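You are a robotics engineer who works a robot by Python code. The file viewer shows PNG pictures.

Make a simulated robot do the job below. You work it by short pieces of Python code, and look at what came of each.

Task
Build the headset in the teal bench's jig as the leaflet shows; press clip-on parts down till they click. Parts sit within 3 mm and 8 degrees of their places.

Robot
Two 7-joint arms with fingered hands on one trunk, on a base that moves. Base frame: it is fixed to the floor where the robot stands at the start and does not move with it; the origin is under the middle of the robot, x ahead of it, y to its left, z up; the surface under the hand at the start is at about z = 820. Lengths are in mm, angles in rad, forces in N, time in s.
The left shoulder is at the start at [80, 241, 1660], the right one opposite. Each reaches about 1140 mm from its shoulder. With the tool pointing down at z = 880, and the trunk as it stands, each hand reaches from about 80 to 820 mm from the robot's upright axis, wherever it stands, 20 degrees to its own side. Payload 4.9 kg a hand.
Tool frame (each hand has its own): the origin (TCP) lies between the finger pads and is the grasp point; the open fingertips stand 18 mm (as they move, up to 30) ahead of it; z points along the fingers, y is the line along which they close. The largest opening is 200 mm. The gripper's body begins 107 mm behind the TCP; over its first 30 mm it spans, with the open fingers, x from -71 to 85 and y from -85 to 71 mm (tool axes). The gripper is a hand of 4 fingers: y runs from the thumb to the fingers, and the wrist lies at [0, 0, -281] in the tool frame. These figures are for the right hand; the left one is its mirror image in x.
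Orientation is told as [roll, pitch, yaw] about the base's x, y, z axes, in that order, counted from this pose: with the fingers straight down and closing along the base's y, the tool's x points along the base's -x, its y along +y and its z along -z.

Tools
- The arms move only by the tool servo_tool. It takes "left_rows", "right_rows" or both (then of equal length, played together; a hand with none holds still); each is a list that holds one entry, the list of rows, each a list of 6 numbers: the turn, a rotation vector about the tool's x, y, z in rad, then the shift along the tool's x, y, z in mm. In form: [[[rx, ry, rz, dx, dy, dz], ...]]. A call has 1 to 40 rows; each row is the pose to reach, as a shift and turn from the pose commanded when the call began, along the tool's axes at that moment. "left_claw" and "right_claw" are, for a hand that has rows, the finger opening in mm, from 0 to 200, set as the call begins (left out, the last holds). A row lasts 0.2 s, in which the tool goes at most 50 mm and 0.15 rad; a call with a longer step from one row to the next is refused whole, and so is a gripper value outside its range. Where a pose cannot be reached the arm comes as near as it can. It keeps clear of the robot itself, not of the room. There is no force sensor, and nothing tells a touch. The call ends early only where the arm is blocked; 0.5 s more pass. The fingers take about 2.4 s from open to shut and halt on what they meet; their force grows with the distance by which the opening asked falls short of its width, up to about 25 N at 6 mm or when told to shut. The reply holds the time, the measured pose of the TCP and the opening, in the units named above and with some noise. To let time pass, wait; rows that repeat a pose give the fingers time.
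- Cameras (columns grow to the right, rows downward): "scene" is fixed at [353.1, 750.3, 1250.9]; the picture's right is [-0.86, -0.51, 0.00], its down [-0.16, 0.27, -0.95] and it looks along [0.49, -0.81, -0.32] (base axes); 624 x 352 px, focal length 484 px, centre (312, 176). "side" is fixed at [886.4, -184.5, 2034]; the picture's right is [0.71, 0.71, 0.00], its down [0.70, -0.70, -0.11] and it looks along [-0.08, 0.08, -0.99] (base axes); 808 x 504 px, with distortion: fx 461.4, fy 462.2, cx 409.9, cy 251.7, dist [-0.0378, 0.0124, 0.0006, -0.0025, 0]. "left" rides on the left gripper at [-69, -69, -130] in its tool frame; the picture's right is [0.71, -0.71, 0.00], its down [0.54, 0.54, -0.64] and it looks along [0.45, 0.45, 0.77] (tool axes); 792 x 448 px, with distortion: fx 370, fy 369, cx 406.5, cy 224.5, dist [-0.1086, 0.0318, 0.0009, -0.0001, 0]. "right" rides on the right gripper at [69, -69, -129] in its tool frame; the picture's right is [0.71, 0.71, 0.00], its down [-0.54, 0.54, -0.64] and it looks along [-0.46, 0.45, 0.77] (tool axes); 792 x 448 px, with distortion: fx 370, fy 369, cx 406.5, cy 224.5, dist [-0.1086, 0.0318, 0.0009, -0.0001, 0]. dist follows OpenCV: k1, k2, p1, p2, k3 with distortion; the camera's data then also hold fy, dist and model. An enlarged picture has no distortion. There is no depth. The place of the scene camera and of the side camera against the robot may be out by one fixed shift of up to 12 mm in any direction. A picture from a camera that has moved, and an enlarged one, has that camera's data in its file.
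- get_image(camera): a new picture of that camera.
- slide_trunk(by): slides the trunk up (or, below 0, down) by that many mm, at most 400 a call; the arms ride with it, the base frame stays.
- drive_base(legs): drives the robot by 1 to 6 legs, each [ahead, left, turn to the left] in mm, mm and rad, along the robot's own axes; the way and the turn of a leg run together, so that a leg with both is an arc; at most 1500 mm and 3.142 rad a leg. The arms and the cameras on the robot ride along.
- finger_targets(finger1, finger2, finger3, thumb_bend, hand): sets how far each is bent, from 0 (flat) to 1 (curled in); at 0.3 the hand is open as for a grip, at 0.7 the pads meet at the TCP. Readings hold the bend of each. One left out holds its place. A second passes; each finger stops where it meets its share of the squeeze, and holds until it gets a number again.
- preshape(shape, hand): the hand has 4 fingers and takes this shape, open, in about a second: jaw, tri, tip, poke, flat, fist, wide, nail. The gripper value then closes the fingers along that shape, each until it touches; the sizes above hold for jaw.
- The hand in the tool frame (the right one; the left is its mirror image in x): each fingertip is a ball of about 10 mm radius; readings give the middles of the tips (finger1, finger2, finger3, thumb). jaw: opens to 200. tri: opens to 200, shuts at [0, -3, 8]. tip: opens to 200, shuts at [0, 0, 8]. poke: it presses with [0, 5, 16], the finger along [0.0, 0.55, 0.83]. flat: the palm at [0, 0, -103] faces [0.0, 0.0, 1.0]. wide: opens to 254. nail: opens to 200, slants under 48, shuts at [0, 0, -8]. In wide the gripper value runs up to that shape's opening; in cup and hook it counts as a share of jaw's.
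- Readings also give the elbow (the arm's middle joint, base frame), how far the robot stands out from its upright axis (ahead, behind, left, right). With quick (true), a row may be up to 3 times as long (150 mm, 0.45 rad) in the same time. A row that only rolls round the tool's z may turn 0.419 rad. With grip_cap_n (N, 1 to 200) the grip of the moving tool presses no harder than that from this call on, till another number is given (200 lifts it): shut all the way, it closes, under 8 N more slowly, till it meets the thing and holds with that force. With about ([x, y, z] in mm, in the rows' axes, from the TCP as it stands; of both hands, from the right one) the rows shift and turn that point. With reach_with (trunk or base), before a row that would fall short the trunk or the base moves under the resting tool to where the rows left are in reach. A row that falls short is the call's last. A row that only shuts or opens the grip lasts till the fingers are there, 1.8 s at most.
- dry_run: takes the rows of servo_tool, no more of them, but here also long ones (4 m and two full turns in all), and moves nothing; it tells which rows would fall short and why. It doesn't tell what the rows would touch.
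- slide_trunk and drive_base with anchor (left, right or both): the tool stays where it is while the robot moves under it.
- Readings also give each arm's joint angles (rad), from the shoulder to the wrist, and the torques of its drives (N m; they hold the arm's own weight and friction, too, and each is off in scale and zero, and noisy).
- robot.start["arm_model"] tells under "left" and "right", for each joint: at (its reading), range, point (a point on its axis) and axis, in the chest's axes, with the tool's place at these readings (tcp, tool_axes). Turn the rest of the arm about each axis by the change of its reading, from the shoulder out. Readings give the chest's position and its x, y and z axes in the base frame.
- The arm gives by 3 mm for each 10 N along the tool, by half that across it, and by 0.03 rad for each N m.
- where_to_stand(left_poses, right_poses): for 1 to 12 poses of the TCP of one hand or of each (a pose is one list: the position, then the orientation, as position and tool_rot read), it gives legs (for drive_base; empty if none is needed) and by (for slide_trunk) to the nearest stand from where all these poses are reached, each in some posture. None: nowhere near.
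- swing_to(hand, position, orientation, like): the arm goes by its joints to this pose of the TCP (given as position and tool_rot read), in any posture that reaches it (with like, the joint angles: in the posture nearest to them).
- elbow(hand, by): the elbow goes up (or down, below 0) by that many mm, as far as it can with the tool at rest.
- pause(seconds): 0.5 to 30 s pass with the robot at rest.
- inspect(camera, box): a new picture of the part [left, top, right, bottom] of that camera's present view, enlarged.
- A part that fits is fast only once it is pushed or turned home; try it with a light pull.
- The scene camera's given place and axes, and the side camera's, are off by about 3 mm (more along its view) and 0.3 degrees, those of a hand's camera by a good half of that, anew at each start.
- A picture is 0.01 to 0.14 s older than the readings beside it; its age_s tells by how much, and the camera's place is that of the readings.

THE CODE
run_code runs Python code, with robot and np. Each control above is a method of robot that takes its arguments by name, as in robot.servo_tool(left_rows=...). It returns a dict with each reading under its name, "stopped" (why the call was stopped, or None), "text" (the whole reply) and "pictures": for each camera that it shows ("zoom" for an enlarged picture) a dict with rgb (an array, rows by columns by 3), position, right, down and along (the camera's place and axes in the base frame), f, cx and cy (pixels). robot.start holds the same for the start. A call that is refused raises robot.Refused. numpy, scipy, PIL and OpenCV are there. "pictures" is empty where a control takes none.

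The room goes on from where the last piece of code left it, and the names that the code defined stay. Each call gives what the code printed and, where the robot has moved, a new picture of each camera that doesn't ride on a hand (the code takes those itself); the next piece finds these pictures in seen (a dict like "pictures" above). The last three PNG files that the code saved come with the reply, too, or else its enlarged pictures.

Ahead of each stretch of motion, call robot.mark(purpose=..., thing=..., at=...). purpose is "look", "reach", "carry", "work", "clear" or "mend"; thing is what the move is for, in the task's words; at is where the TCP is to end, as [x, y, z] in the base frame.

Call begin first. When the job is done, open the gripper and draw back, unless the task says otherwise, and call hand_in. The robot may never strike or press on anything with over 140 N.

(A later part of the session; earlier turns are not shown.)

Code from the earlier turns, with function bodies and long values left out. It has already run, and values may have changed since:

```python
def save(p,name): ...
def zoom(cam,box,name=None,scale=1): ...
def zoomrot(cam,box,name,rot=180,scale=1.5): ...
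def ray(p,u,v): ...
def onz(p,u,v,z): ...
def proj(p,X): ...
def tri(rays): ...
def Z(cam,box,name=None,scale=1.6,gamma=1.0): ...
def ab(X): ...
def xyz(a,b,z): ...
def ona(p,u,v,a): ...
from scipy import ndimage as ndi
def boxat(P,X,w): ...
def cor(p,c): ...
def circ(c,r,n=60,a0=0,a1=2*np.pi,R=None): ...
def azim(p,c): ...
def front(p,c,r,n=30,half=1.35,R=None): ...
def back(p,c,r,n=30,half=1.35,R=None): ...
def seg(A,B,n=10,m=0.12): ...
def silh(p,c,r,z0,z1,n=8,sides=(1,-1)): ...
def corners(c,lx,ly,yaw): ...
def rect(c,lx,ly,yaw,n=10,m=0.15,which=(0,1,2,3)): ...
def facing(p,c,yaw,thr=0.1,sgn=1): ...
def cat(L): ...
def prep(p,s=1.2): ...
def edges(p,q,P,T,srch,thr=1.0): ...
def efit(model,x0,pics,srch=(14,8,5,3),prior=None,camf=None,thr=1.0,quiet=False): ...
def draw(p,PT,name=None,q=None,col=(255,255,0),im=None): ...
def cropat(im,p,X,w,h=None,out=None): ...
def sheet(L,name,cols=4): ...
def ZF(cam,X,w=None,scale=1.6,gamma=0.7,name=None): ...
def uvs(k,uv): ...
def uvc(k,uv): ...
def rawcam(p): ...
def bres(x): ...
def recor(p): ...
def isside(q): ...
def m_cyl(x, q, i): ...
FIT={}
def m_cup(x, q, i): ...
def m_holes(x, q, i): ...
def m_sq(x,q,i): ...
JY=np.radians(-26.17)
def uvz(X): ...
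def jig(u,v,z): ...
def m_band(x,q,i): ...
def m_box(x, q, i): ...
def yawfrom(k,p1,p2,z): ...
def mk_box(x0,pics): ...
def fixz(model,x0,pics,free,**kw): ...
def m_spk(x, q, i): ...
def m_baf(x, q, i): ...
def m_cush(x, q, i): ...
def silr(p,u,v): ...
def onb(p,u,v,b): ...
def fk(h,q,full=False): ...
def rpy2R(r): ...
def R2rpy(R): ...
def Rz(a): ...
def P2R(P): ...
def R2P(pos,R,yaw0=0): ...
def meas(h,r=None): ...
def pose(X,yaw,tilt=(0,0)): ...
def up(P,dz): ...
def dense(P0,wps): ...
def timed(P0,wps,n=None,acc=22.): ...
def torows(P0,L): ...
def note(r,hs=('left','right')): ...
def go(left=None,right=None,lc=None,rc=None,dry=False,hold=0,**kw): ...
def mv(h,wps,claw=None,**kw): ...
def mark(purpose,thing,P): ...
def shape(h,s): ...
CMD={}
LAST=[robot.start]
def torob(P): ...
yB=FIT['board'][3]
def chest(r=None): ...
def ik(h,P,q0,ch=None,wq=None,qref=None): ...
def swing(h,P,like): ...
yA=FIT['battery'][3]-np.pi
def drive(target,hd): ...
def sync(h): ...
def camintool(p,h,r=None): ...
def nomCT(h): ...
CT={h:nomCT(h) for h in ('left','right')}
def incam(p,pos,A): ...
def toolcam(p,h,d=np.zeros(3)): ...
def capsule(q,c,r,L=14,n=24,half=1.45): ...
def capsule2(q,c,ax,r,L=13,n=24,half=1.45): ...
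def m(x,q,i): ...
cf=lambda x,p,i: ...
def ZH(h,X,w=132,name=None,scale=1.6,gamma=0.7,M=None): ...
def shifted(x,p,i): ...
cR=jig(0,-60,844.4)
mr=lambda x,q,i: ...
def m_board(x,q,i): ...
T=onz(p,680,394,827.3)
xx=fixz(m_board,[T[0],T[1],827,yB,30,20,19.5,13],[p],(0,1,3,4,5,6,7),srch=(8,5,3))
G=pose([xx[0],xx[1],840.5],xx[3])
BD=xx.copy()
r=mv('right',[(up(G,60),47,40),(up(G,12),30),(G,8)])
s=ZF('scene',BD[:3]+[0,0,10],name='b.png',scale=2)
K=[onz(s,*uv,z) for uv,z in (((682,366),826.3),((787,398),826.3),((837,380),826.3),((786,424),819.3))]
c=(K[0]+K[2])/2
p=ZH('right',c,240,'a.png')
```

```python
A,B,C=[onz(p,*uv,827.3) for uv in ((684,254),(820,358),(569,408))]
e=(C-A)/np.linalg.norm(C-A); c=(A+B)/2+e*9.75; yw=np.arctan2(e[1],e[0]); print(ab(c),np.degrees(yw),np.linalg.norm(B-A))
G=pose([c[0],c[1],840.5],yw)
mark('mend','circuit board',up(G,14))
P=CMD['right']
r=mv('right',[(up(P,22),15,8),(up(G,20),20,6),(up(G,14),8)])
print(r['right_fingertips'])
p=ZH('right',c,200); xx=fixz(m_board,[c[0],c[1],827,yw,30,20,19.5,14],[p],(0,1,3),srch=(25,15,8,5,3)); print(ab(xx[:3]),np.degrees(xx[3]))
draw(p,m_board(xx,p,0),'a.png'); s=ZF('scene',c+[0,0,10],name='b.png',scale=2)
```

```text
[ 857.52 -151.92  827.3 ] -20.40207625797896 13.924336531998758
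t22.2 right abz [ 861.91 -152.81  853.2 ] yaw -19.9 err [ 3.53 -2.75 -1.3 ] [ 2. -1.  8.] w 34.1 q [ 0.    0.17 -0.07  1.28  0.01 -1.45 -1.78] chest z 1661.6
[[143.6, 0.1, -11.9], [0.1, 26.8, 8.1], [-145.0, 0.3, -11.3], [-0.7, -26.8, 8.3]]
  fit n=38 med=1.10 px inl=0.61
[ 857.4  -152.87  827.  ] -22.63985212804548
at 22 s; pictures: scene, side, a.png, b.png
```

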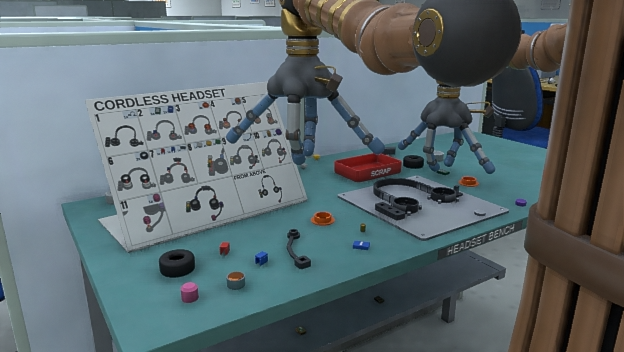

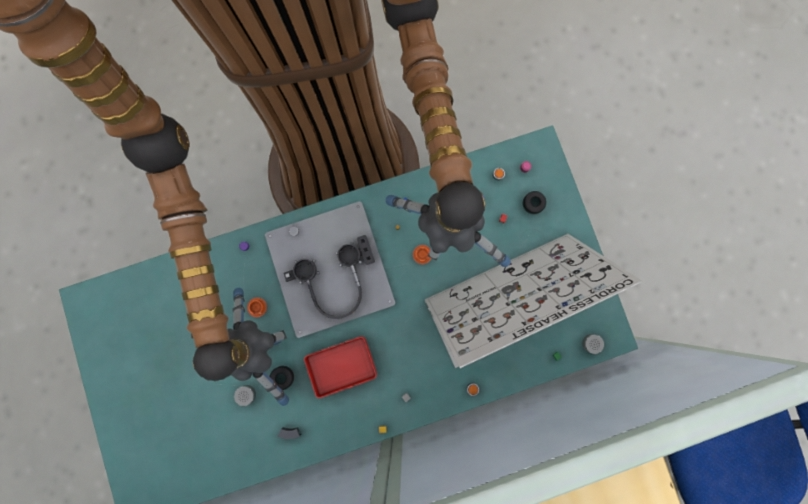

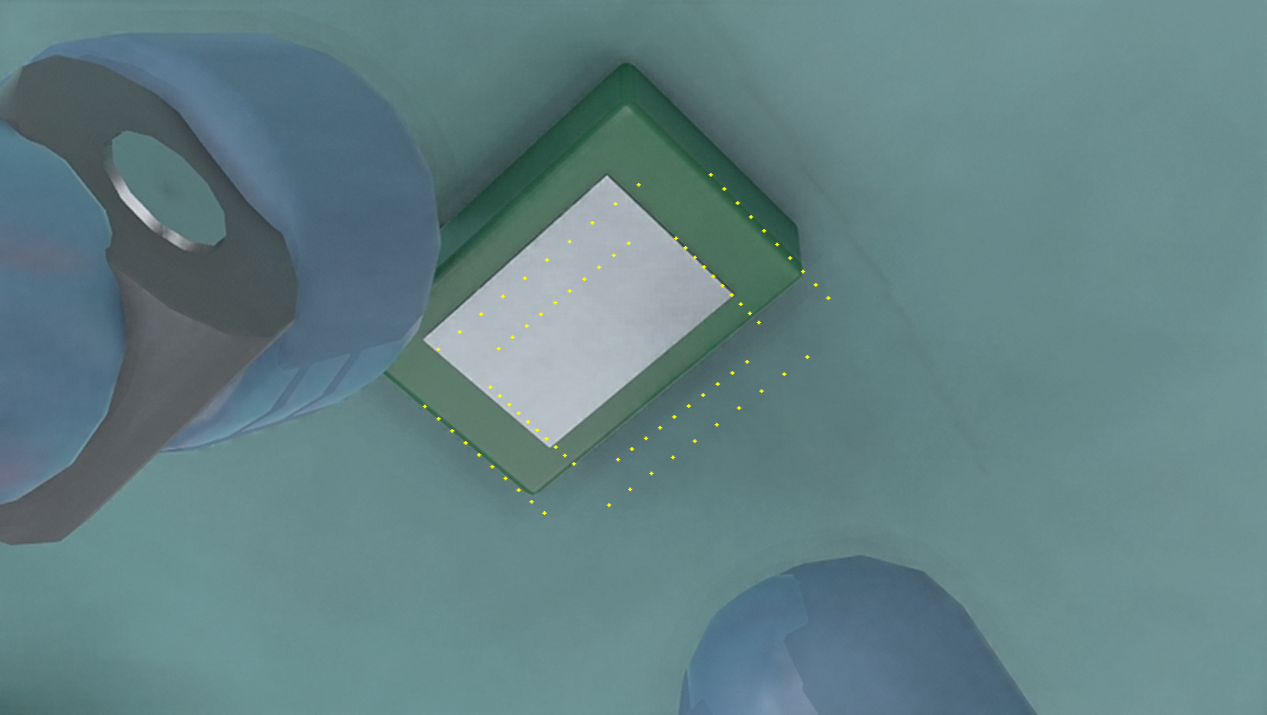

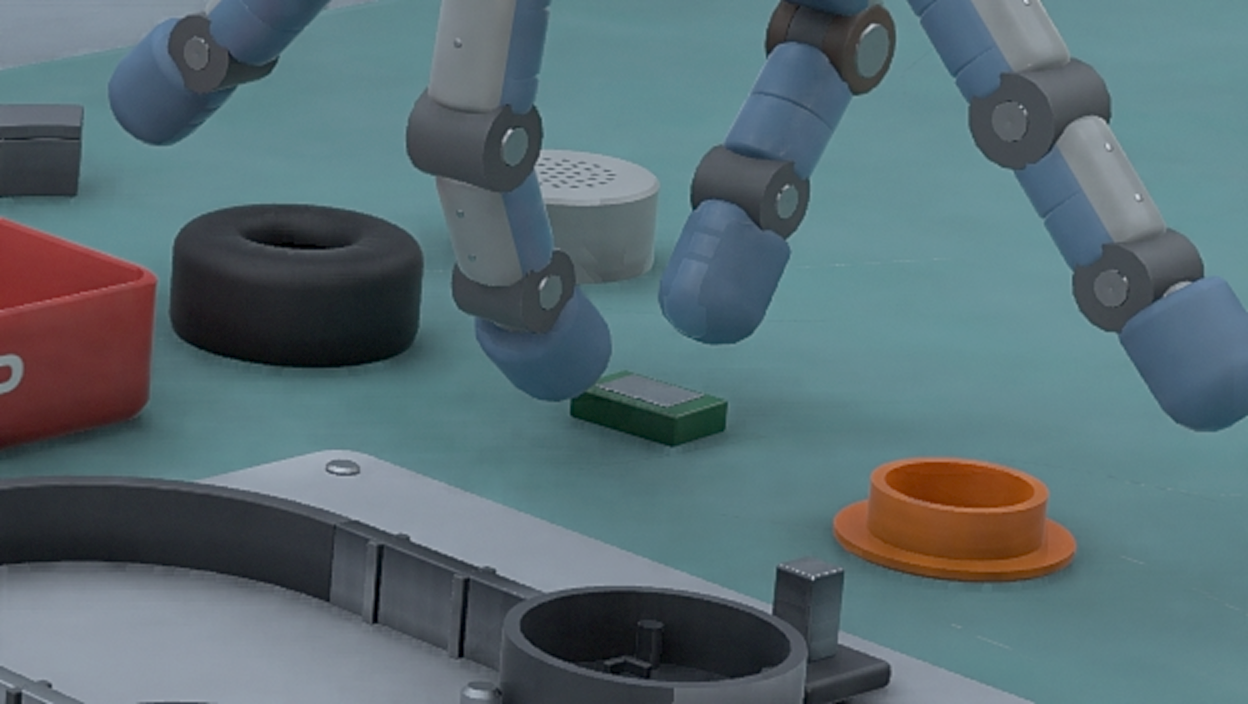

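```python
def score(p,q,PT):
    if '_g' not in p:
        F=prep(p); p['_g']=(np.stack([ndi.gaussian_filter(F[:,:,i],1.5,order=(0,1)) for i in range(3)],-1),np.stack([ndi.gaussian_filter(F[:,:,i],1.5,order=(1,0)) for i in range(3)],-1))
    P,T=PT; uv=proj(q,P); t=proj(q,P+T*.05)-uv; t/=np.linalg.norm(t,axis=1)[:,None]+1e-12
    H,W=p['rgb'].shape[:2]; ok=(uv[:,0]>0)&(uv[:,0]<W-1)&(uv[:,1]>0)&(uv[:,1]<H-1); i=np.clip(uv[:,1].astype(int),0,H-1); j=np.clip(uv[:,0].astype(int),0,W-1)
    gx,gy=p['_g'][0][i,j],p['_g'][1][i,j]
    n=np.linalg.norm(-gx*t[:,1:2]+gy*t[:,0:1],axis=1); a=np.linalg.norm(gx*t[:,0:1]+gy*t[:,1:2],axis=1)
    return (np.sqrt(np.clip(n-1.5*a,0,12))*ok).mean()
def search(model,x0,pics,rng=8,step=0.4,idx=(0,1)):
    x0=np.array(x0,float); best=(-1,x0)
    for dx in np.arange(-rng,rng+.01,step):
        for dy in np.arange(-rng,rng+.01,step):
            x=x0.copy(); x[idx[0]]+=dx; x[idx[1]]+=dy
            s=sum(score(p,p,model(x,p,i)) for i,p in enumerate(pics))
            if s>best[0]: best=(s,x)
    return best[1]
def m_lab(x,q,i): return rect([x[0],x[1],x[2]+0.3],19.5,13.95,x[3])
x0=search(m_lab,[c[0],c[1],827,yw],[p]); xx=fixz(m_lab,x0,[p],(0,1,3),srch=(8,5,3)); print('z fixed',ab(xx[:3]),np.degrees(xx[3]))
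x2=efit(m_lab,xx,[p],srch=(4,3)); print('z free',ab(x2[:3]),np.degrees(x2[3]))
x3=efit(m_lab,search(m_lab,xx,[s],4),[s],srch=(3,3),prior=lambda x:[(x[2]-826.2)*10,(x[3]-xx[3])*300]); print('scene',ab(x3[:3]))
im=draw(p,m_lab(xx,p,0),'a.png'); draw(s,m_lab(x3,s,0),'b.png'); print(ab(meas('right')[:3]),ab(p['given']['position']),ab(p['position']))
```

```text
fit n=37 med=0.37 px inl=0.81
z fixed [ 858.37 -157.71  827.  ] -20.586071884305106
  fit n=38 med=0.34 px inl=1.00
z free [ 857.76 -158.34  828.39] -20.56686277431239
  fit n=40 med=0.52 px inl=1.00
scene [ 858.98 -162.6   826.2 ]
[ 861.91 -152.81  853.2 ] [ 802.   -229.68  981.5 ] [ 800.66 -227.57  983.27]
at 22 s; pictures: a.png, b.png
```

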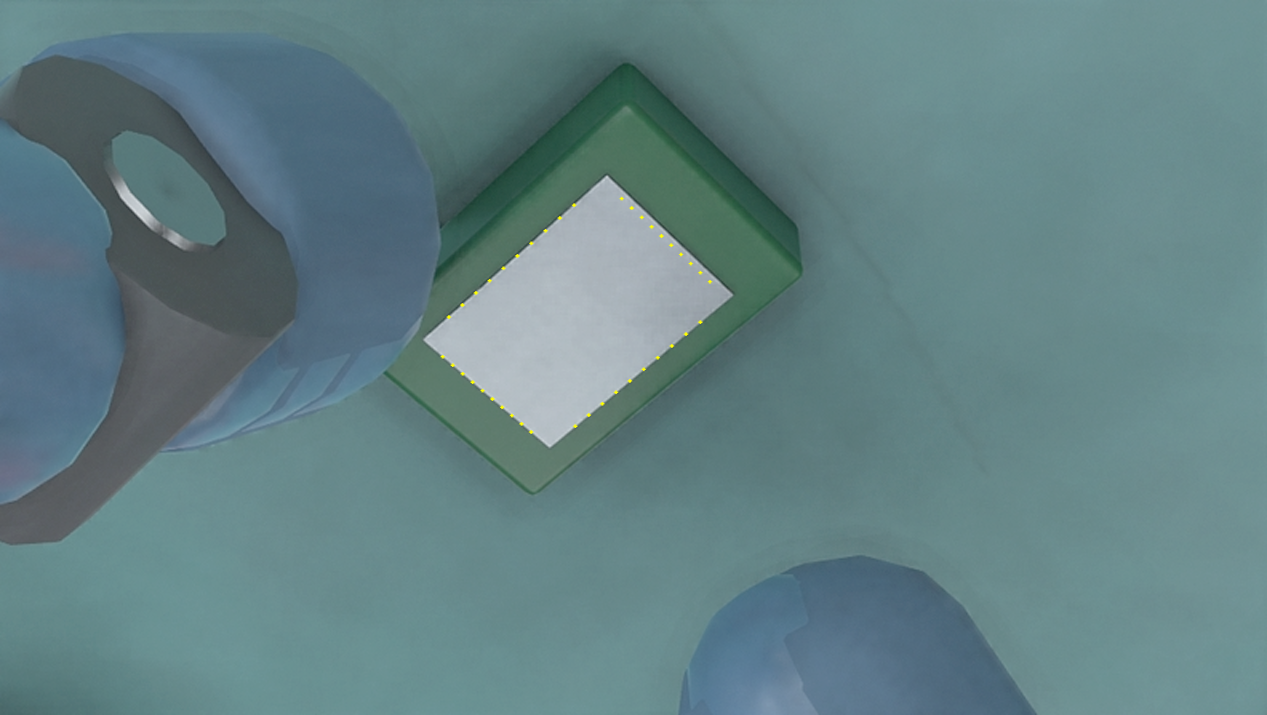

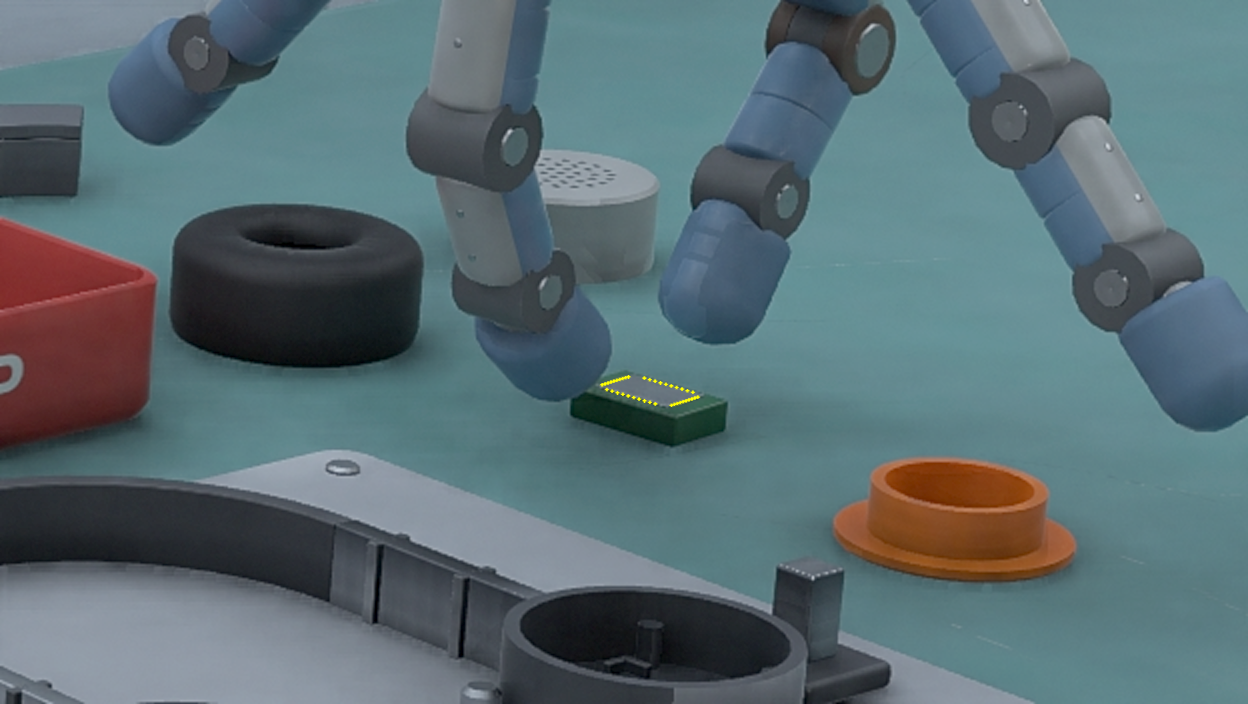

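```python
def m_lab(x,q,i): return rect([x[0],x[1],x[2]+0.2],20,14,x[3])
x2=efit(m_lab,xx,[p],srch=(6,4,3)); print('z free',ab(x2[:3]),np.degrees(x2[3]))
xx=fixz(m_lab,[x2[0],x2[1],828.2,x2[3]],[p],(0,1,3),srch=(20,12,8,5,3)); print(ab(xx[:3]))
def sync(h):
    M=meas(h); CMD[h][:3]=M[:3]; CMD[h][5]=M[5]
sync('right'); sync('left')
G=pose([xx[0],xx[1],840.5],xx[3])
mark('reach','circuit board',G)
r=mv('right',[(up(G,9),6,3),(G,5)])
print(r['right_fingertips'])
p=ZH('right',xx[:3],200); x4=fixz(m_lab,search(m_lab,xx,[p],3),[p],(0,1,3),srch=(8,5,3)); print(ab(x4[:3]),np.degrees(x4[3]))
draw(p,m_lab(x4,p,0),'a.png'); s=ZF('scene',xx[:3]+[0,0,10],name='b.png',scale=2)
```

```text
fit n=40 med=0.07 px inl=1.00
z free [ 858.04 -157.84  827.34] -20.602621683013123
  fit n=40 med=0.50 px inl=1.00
[ 857.74 -158.22  828.2 ]
t24.0 right abz [ 855.58 -159.63  841.1 ] yaw -20.7 err [-2.56 -0.31  0.6 ] [-1. -2. -3.] w 34.1 q [ 0.01  0.17 -0.06  1.25  0.01 -1.42 -1.78] chest z 1661.6
[[143.6, 0.1, -11.9], [0.1, 26.8, 8.1], [-145.0, 0.3, -11.3], [-0.7, -26.8, 8.3]]
  fit n=40 med=0.45 px inl=1.00
[ 856.13 -158.9   828.2 ] -20.53677814511743
at 24 s; pictures: scene, side, a.png, b.png
```

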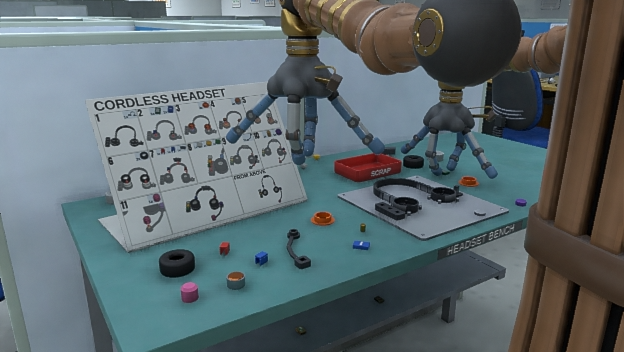

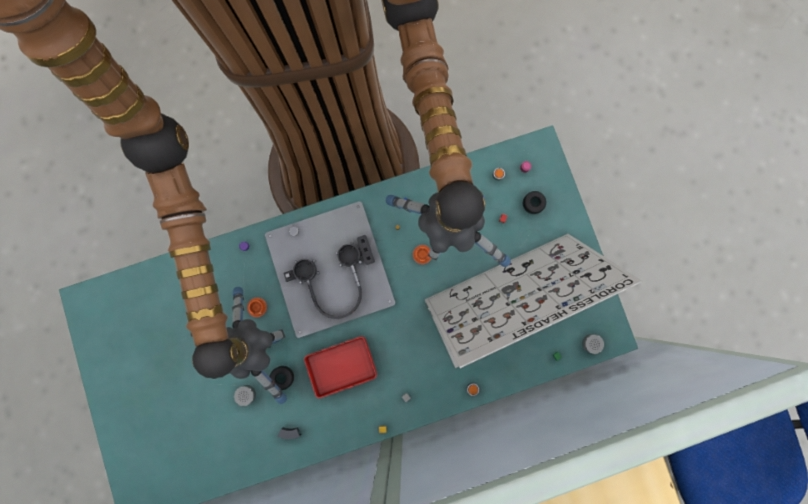

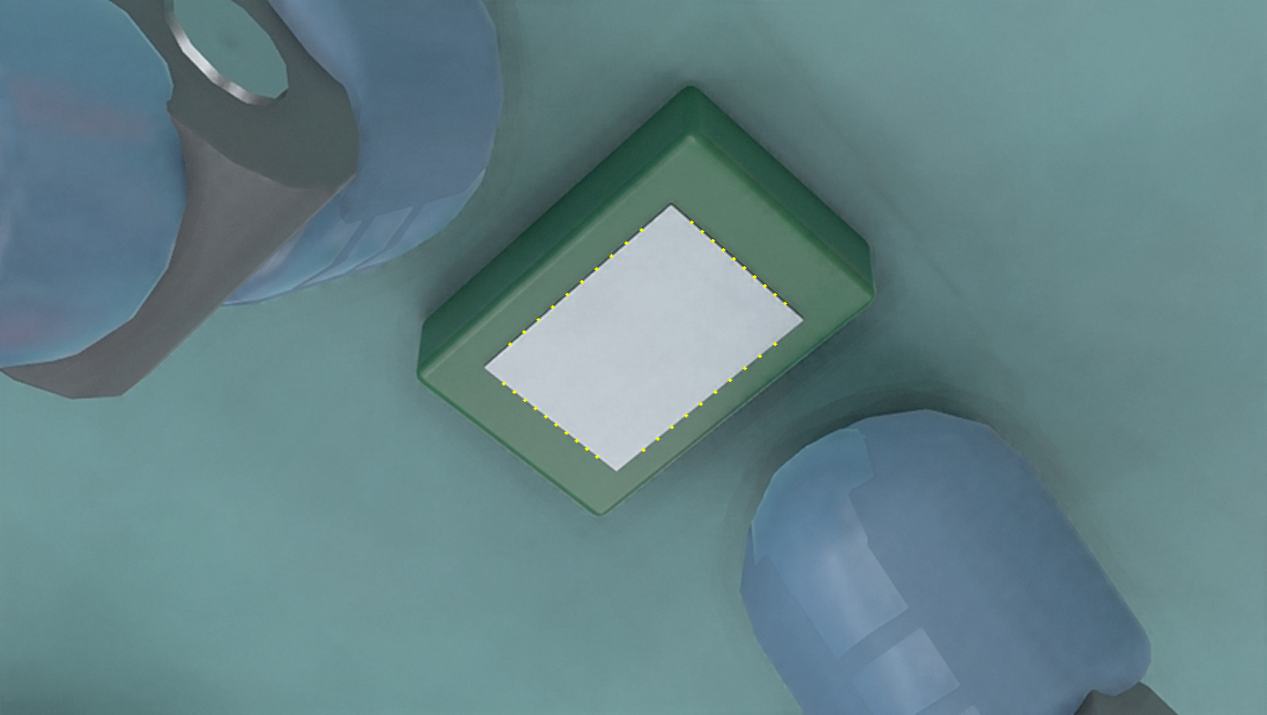

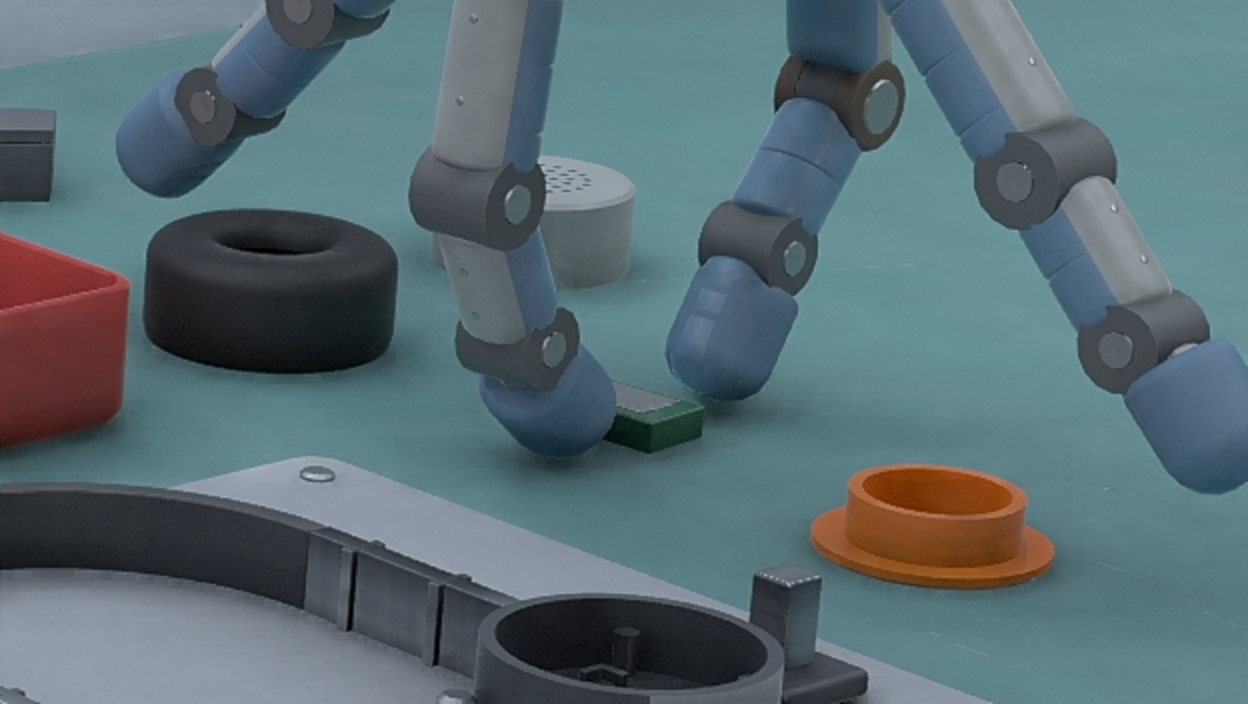

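```python
def grip(h,w,cap=None,hold=0):
    kw={} if cap is None else dict(grip_cap_n=float(cap))
    r=mv(h,[],w,hold=hold,**kw); print(r[h+'_fingertips']); return r
def rel(p,X): 
    M=p['M']; return P2R(M).T@(np.array(X[:3])-M[:3])
x5=efit(m_lab,x4,[p],srch=(4,3)); print('before',rel(p,x5))
grip('right',0,10)
p=ZH('right',x5[:3],200); x6=efit(m_lab,search(m_lab,x5,[p],4),[p],srch=(8,5,3)); print('closed',rel(p,x6),np.degrees(x6[3]-p['M'][5]))
draw(p,m_lab(x6,p,0),'a.png')
```

```text
fit n=40 med=0.10 px inl=1.00
before [-0.89  0.96 13.51]
t25.3 right abz [ 857.01 -157.8   842.6 ] yaw -20.7 err [-0.46  0.69  2.1 ] [-1. -2. -3.] w 14.8 q [ 0.01  0.17 -0.06  1.25  0.01 -1.42 -1.78] chest z 1660.4
[[142.9, 0.3, -9.7], [-0.4, 12.4, 4.6], [-143.4, -0.1, -9.8], [0.0, -12.2, 6.3]]
  fit n=25 med=0.08 px inl=0.92
closed [-0.74 -1.34 14.09] 0.34494009522766034
at 25 s; pictures: scene, side, a.png
```

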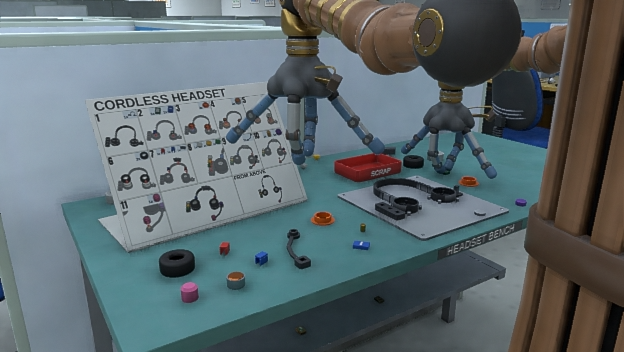

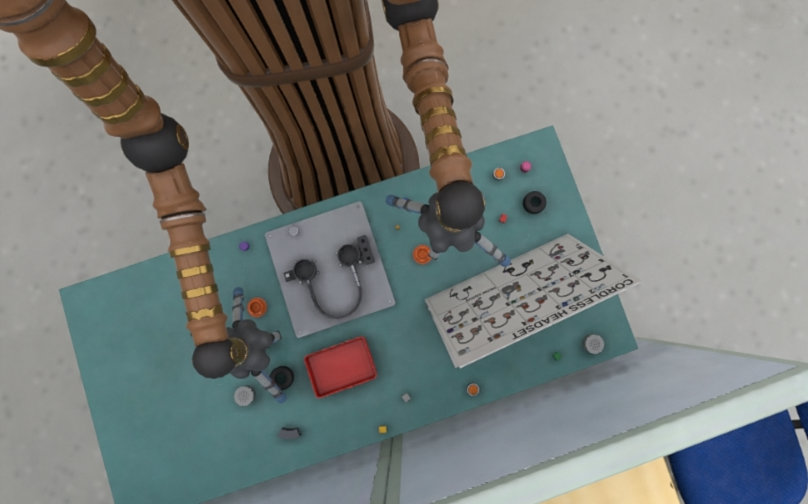

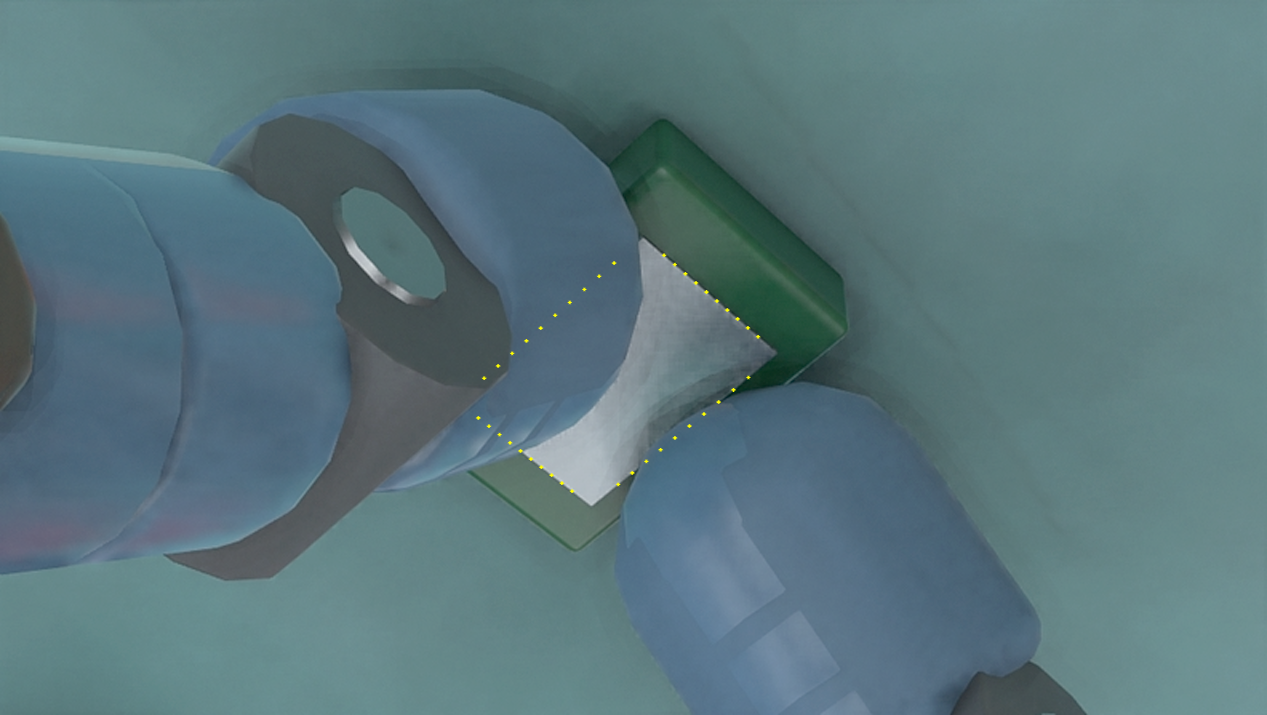

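```python
mark('mend','circuit board',up(CMD['right'],-2.8))
P=CMD['right'].copy(); Q=up(P,-2.8)
r=robot.servo_tool(right_rows=torows(P,[P,P,up(P,-1.5),Q]),right_claw=29.); CMD['right']=Q; note(r,['right']); print(r['right_fingertips'])
p=ZH('right',x5[:3],200); x6=efit(m_lab,search(m_lab,x5,[p],4),[p],srch=(8,5,3)); print('open',rel(p,x6),np.degrees(x6[3]-p['M'][5]))
draw(p,m_lab(x6,p,0),'a.png')
```

```text
t26.9 right abz [ 856.39 -158.11  839.9 ] yaw -20.7 err [-1.16  0.69  2.2 ] [-1. -2. -3.] w 29.0 q [ 0.01  0.17 -0.06  1.25  0.01 -1.41 -1.78] chest z 1660.4
[[146.0, -0.2, -13.3], [-0.8, 23.3, 8.7], [-145.6, 0.5, -13.1], [-0.5, -23.7, 7.7]]
  fit n=40 med=0.11 px inl=1.00
open [-1.05 -2.88 11.32] 0.14087141781066212
at 27 s; pictures: scene, side, a.png
```

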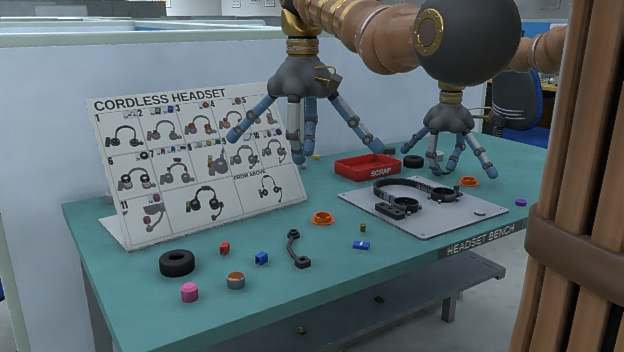

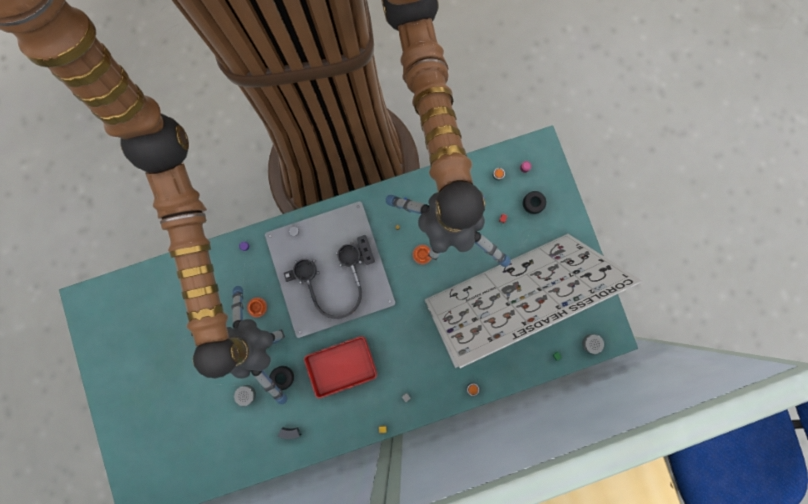

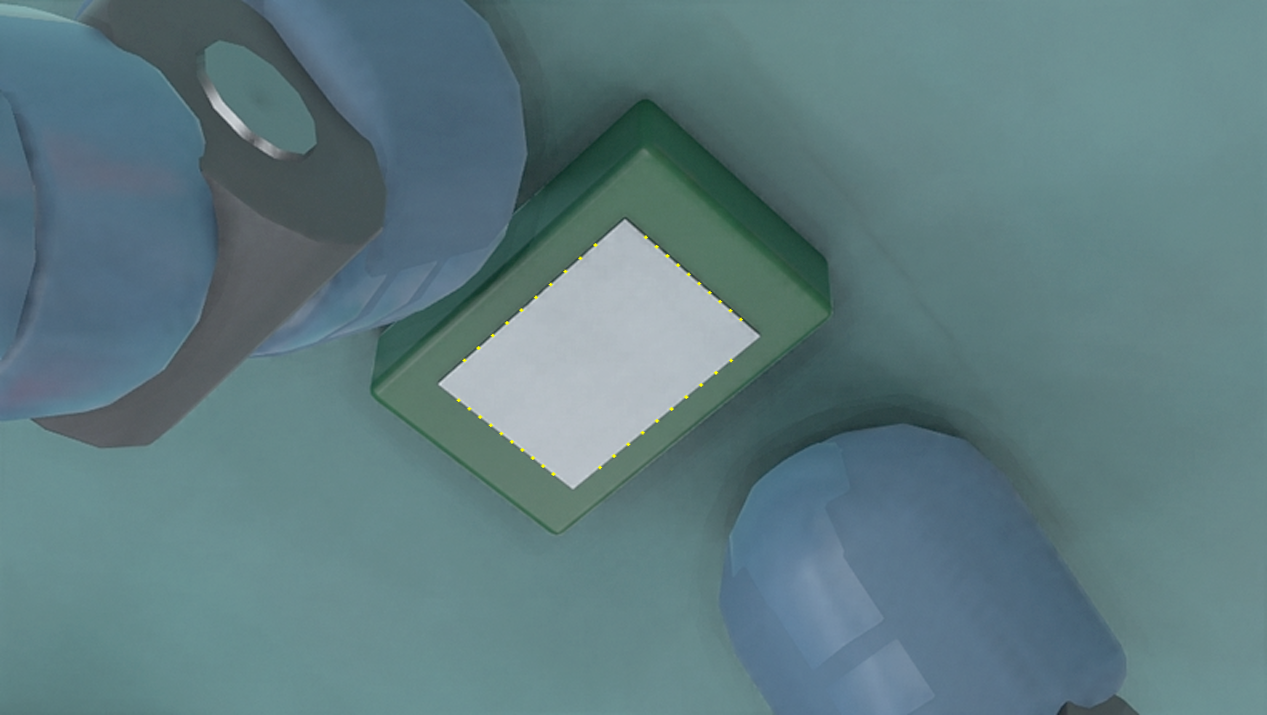

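```python
grip('right',0,5)
p=ZH('right',x6[:3],200); x7=efit(m_lab,search(m_lab,x6,[p],4),[p],srch=(8,5,3)); print('closed',rel(p,x7),np.degrees(x7[3]-p['M'][5]))
draw(p,m_lab(x7,p,0),'a.png')
```

```text
t27.6 right abz [ 855.8  -158.51  839.4 ] yaw -20.7 err [-1.86  0.59  1.7 ] [-1. -2. -3.] w 13.4 q [ 0.01  0.17 -0.06  1.25  0.01 -1.41 -1.78] chest z 1660.4
[[146.0, -0.2, -13.3], [0.5, 17.9, 9.0], [-145.6, 0.5, -13.1], [0.1, -17.2, 8.7]]
  fit n=38 med=0.11 px inl=0.97
closed [-0.98 -0.9  11.84] -0.018502371521859236
at 28 s; pictures: scene, side, a.png
```

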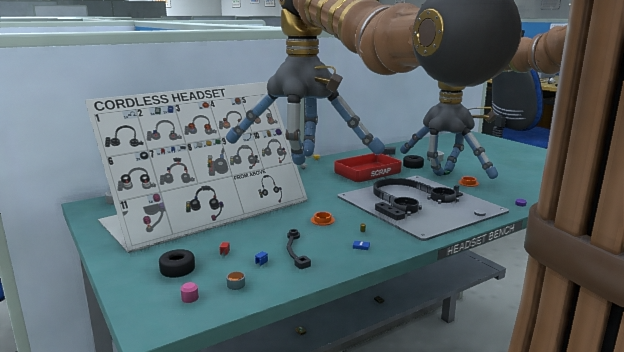

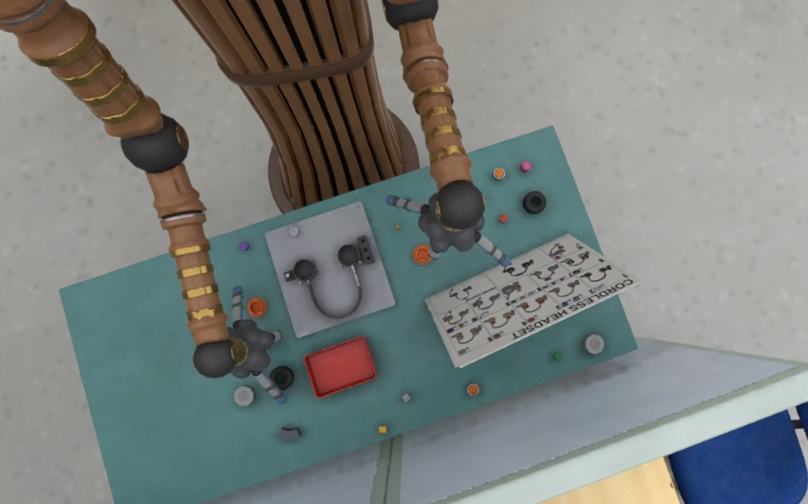

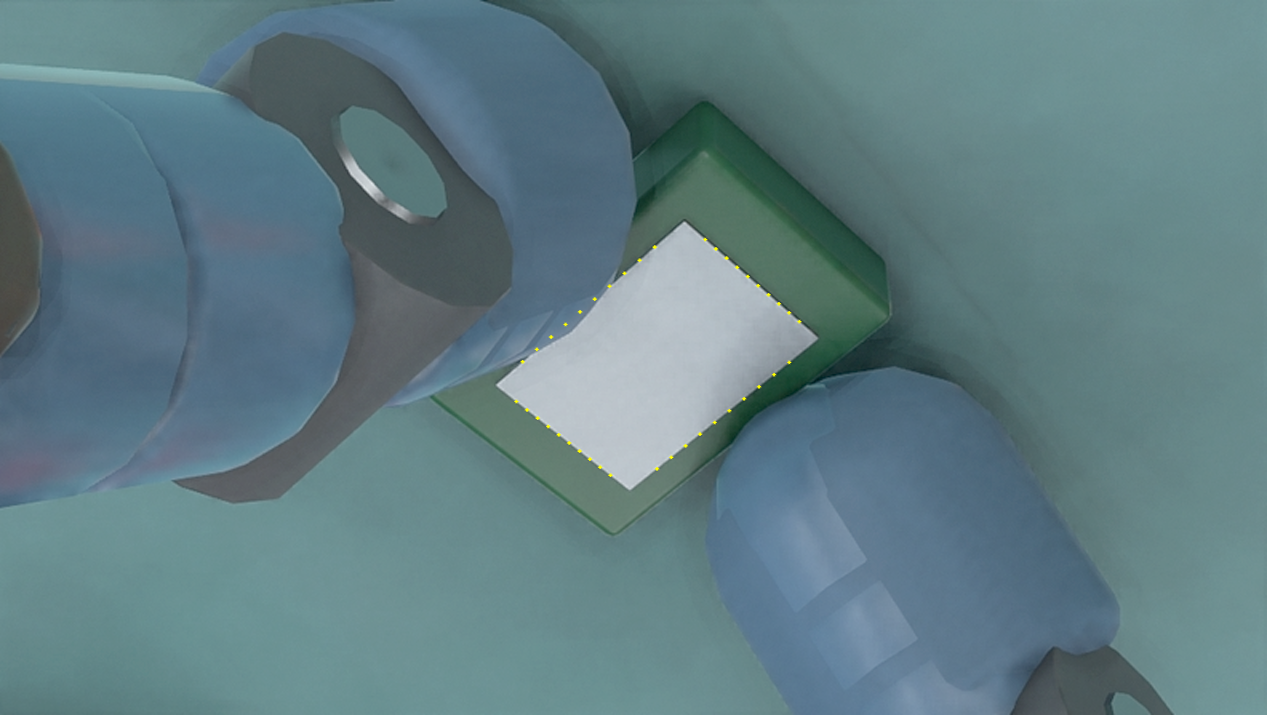

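```python
mark('carry','circuit board',jig(0,-60,862))
r=mv('right',[(up(CMD['right'],24),8)]); print(r['right_fingertips'])
p=ZH('right',x7[:3]+[0,0,24],200); x8=efit(m_lab,search(m_lab,x7+[0,0,24,0],[p],4),[p],srch=(8,5,3)); print('lifted',rel(p,x8),np.degrees(x8[3]-p['M'][5]))
draw(p,m_lab(x8,p,0),'a.png'); s=ZF('scene',x8[:3],name='b.png',scale=2)
```

```text
t28.8 right abz [ 855.49 -159.45  863.2 ] yaw -20.7 err [-2.56 -0.11  1.5 ] [-1. -2. -3.] w 15.5 q [ 0.01  0.15 -0.06  1.32  0.01 -1.48 -1.78] chest z 1660.3
[[122.4, -0.6, 2.4], [0.8, 16.6, 8.5], [-122.1, -0.3, 2.6], [0.7, -16.0, 7.3]]
  fit n=36 med=0.10 px inl=0.92
lifted [-1.05 -1.07 11.66] -0.047558462400591923
at 29 s; pictures: scene, side, a.png, b.png
```

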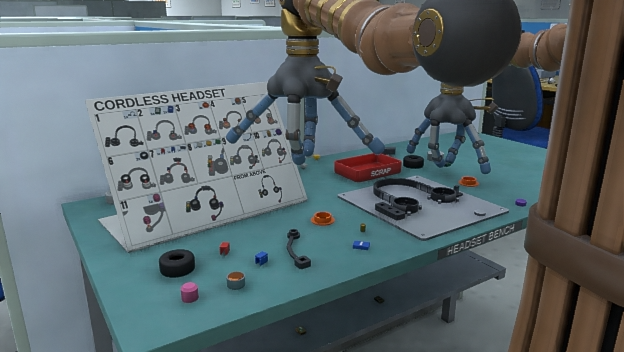

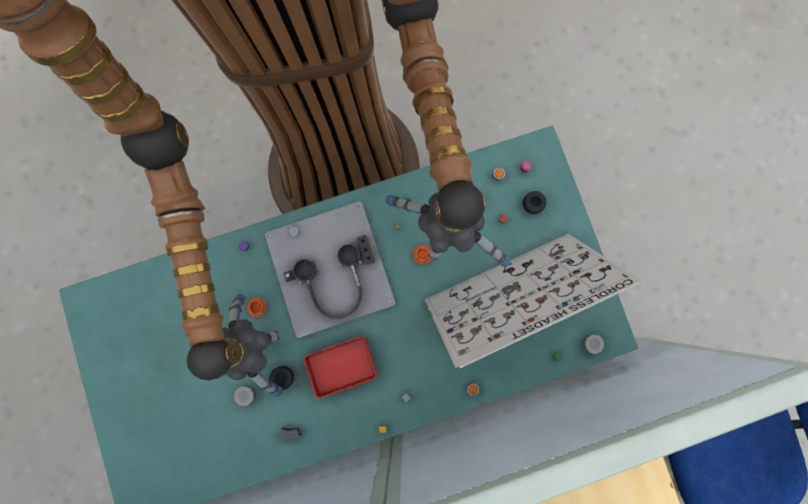

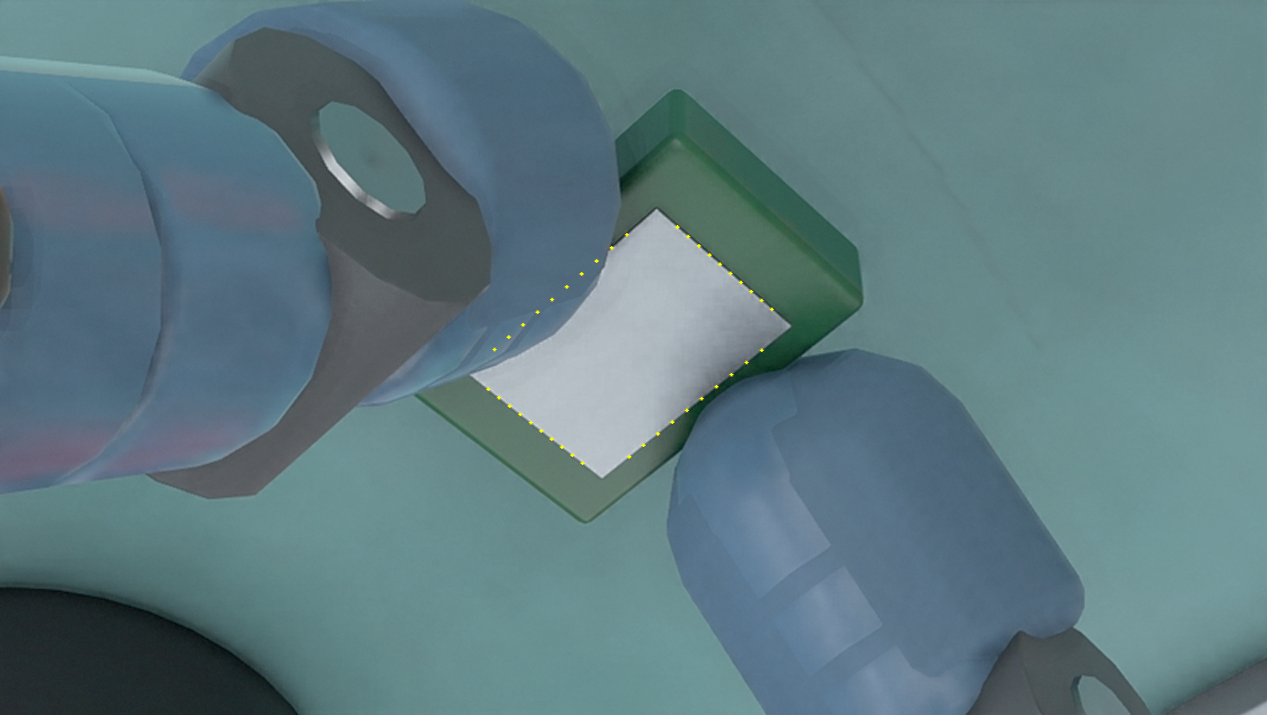

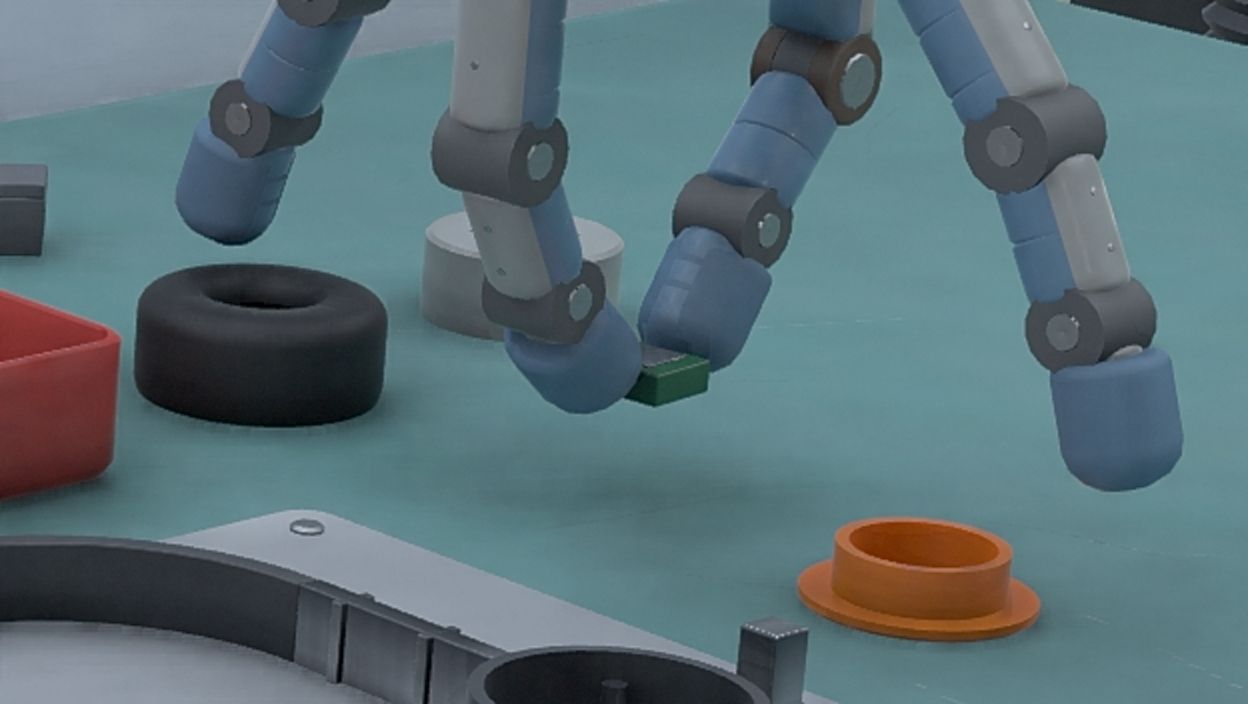

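```python
OFF={'right':xyz(-2,3.5,1.),'left':xyz(0,1,1.)}
HELD={'right':rel(p,x8)}
def tcp_for(X,held,yaw,tilt=(0,0)):
    P=pose(X,yaw,tilt); P[:3]-=P2R(P)@held; return P
CMD['right'][:3]+=[-1.7,0.4,1.6]
T=tcp_for(cR+OFF['right'],HELD['right'],JY); T[2]=880
GL=pose(np.r_[FIT['battery'][:2],870]+OFF['left'],yA)
P=CMD['right']
wr=[(np.r_[P[:2]+(T[:2]-P[:2])*.1,897,0,0,P[5]],22,25),(up(T,17),40,25),(T,15)]
wl=[(up(GL,45),35,50),(GL,20)]
go(right=wr,left=wl,dry=True)
r=go(right=wr,left=wl); print(r['right_fingertips'],r['left_elbow'])
p=ZH('right',cR+[0,0,10],260,'a.png'); pl=ZH('left',FIT['battery'][:3],200,'b.png')
```

```text
8 rows; every row is in reach
left fingertips at the last pose, as now bent (base frame): [[562.0, -43.0, 882.0], [706.0, -29.0, 863.0], [840.0, 35.0, 884.0], [692.0, 22.0, 863.0]]
right fingertips at the last pose, as now bent (base frame): [[528.0, -259.0, 876.0], [644.0, -298.0, 871.0], [746.0, -368.0, 876.0], [630.0, -328.0, 871.0]]
t30.9 left abz [628.68 305.6  869.8 ] yaw -164.3 err [-0.11 -0.21 -1.2 ] [-4. -0. -4.] w 33.7 q [-0.19 -0.51  0.01  1.94  0.01 -1.43 -0.5 ] chest z 1660.3
t30.9 right abz [708.35   1.81 877.9 ] yaw -26.3 err [-0.59  1.25 -2.1 ] [-0.  4. -2.] w 0.0 q [-0.15 -0.16 -0.23  1.7  -0.04 -1.55 -1.36] chest z 1660.3
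[[141.7, -0.3, -9.9], [-0.3, 6.9, 7.6], [-141.9, 0.2, -9.3], [0.5, -8.4, 8.3]] [416.1, 283.9, 1250.0]
at 31 s; pictures: scene, side, a.png, b.png
```

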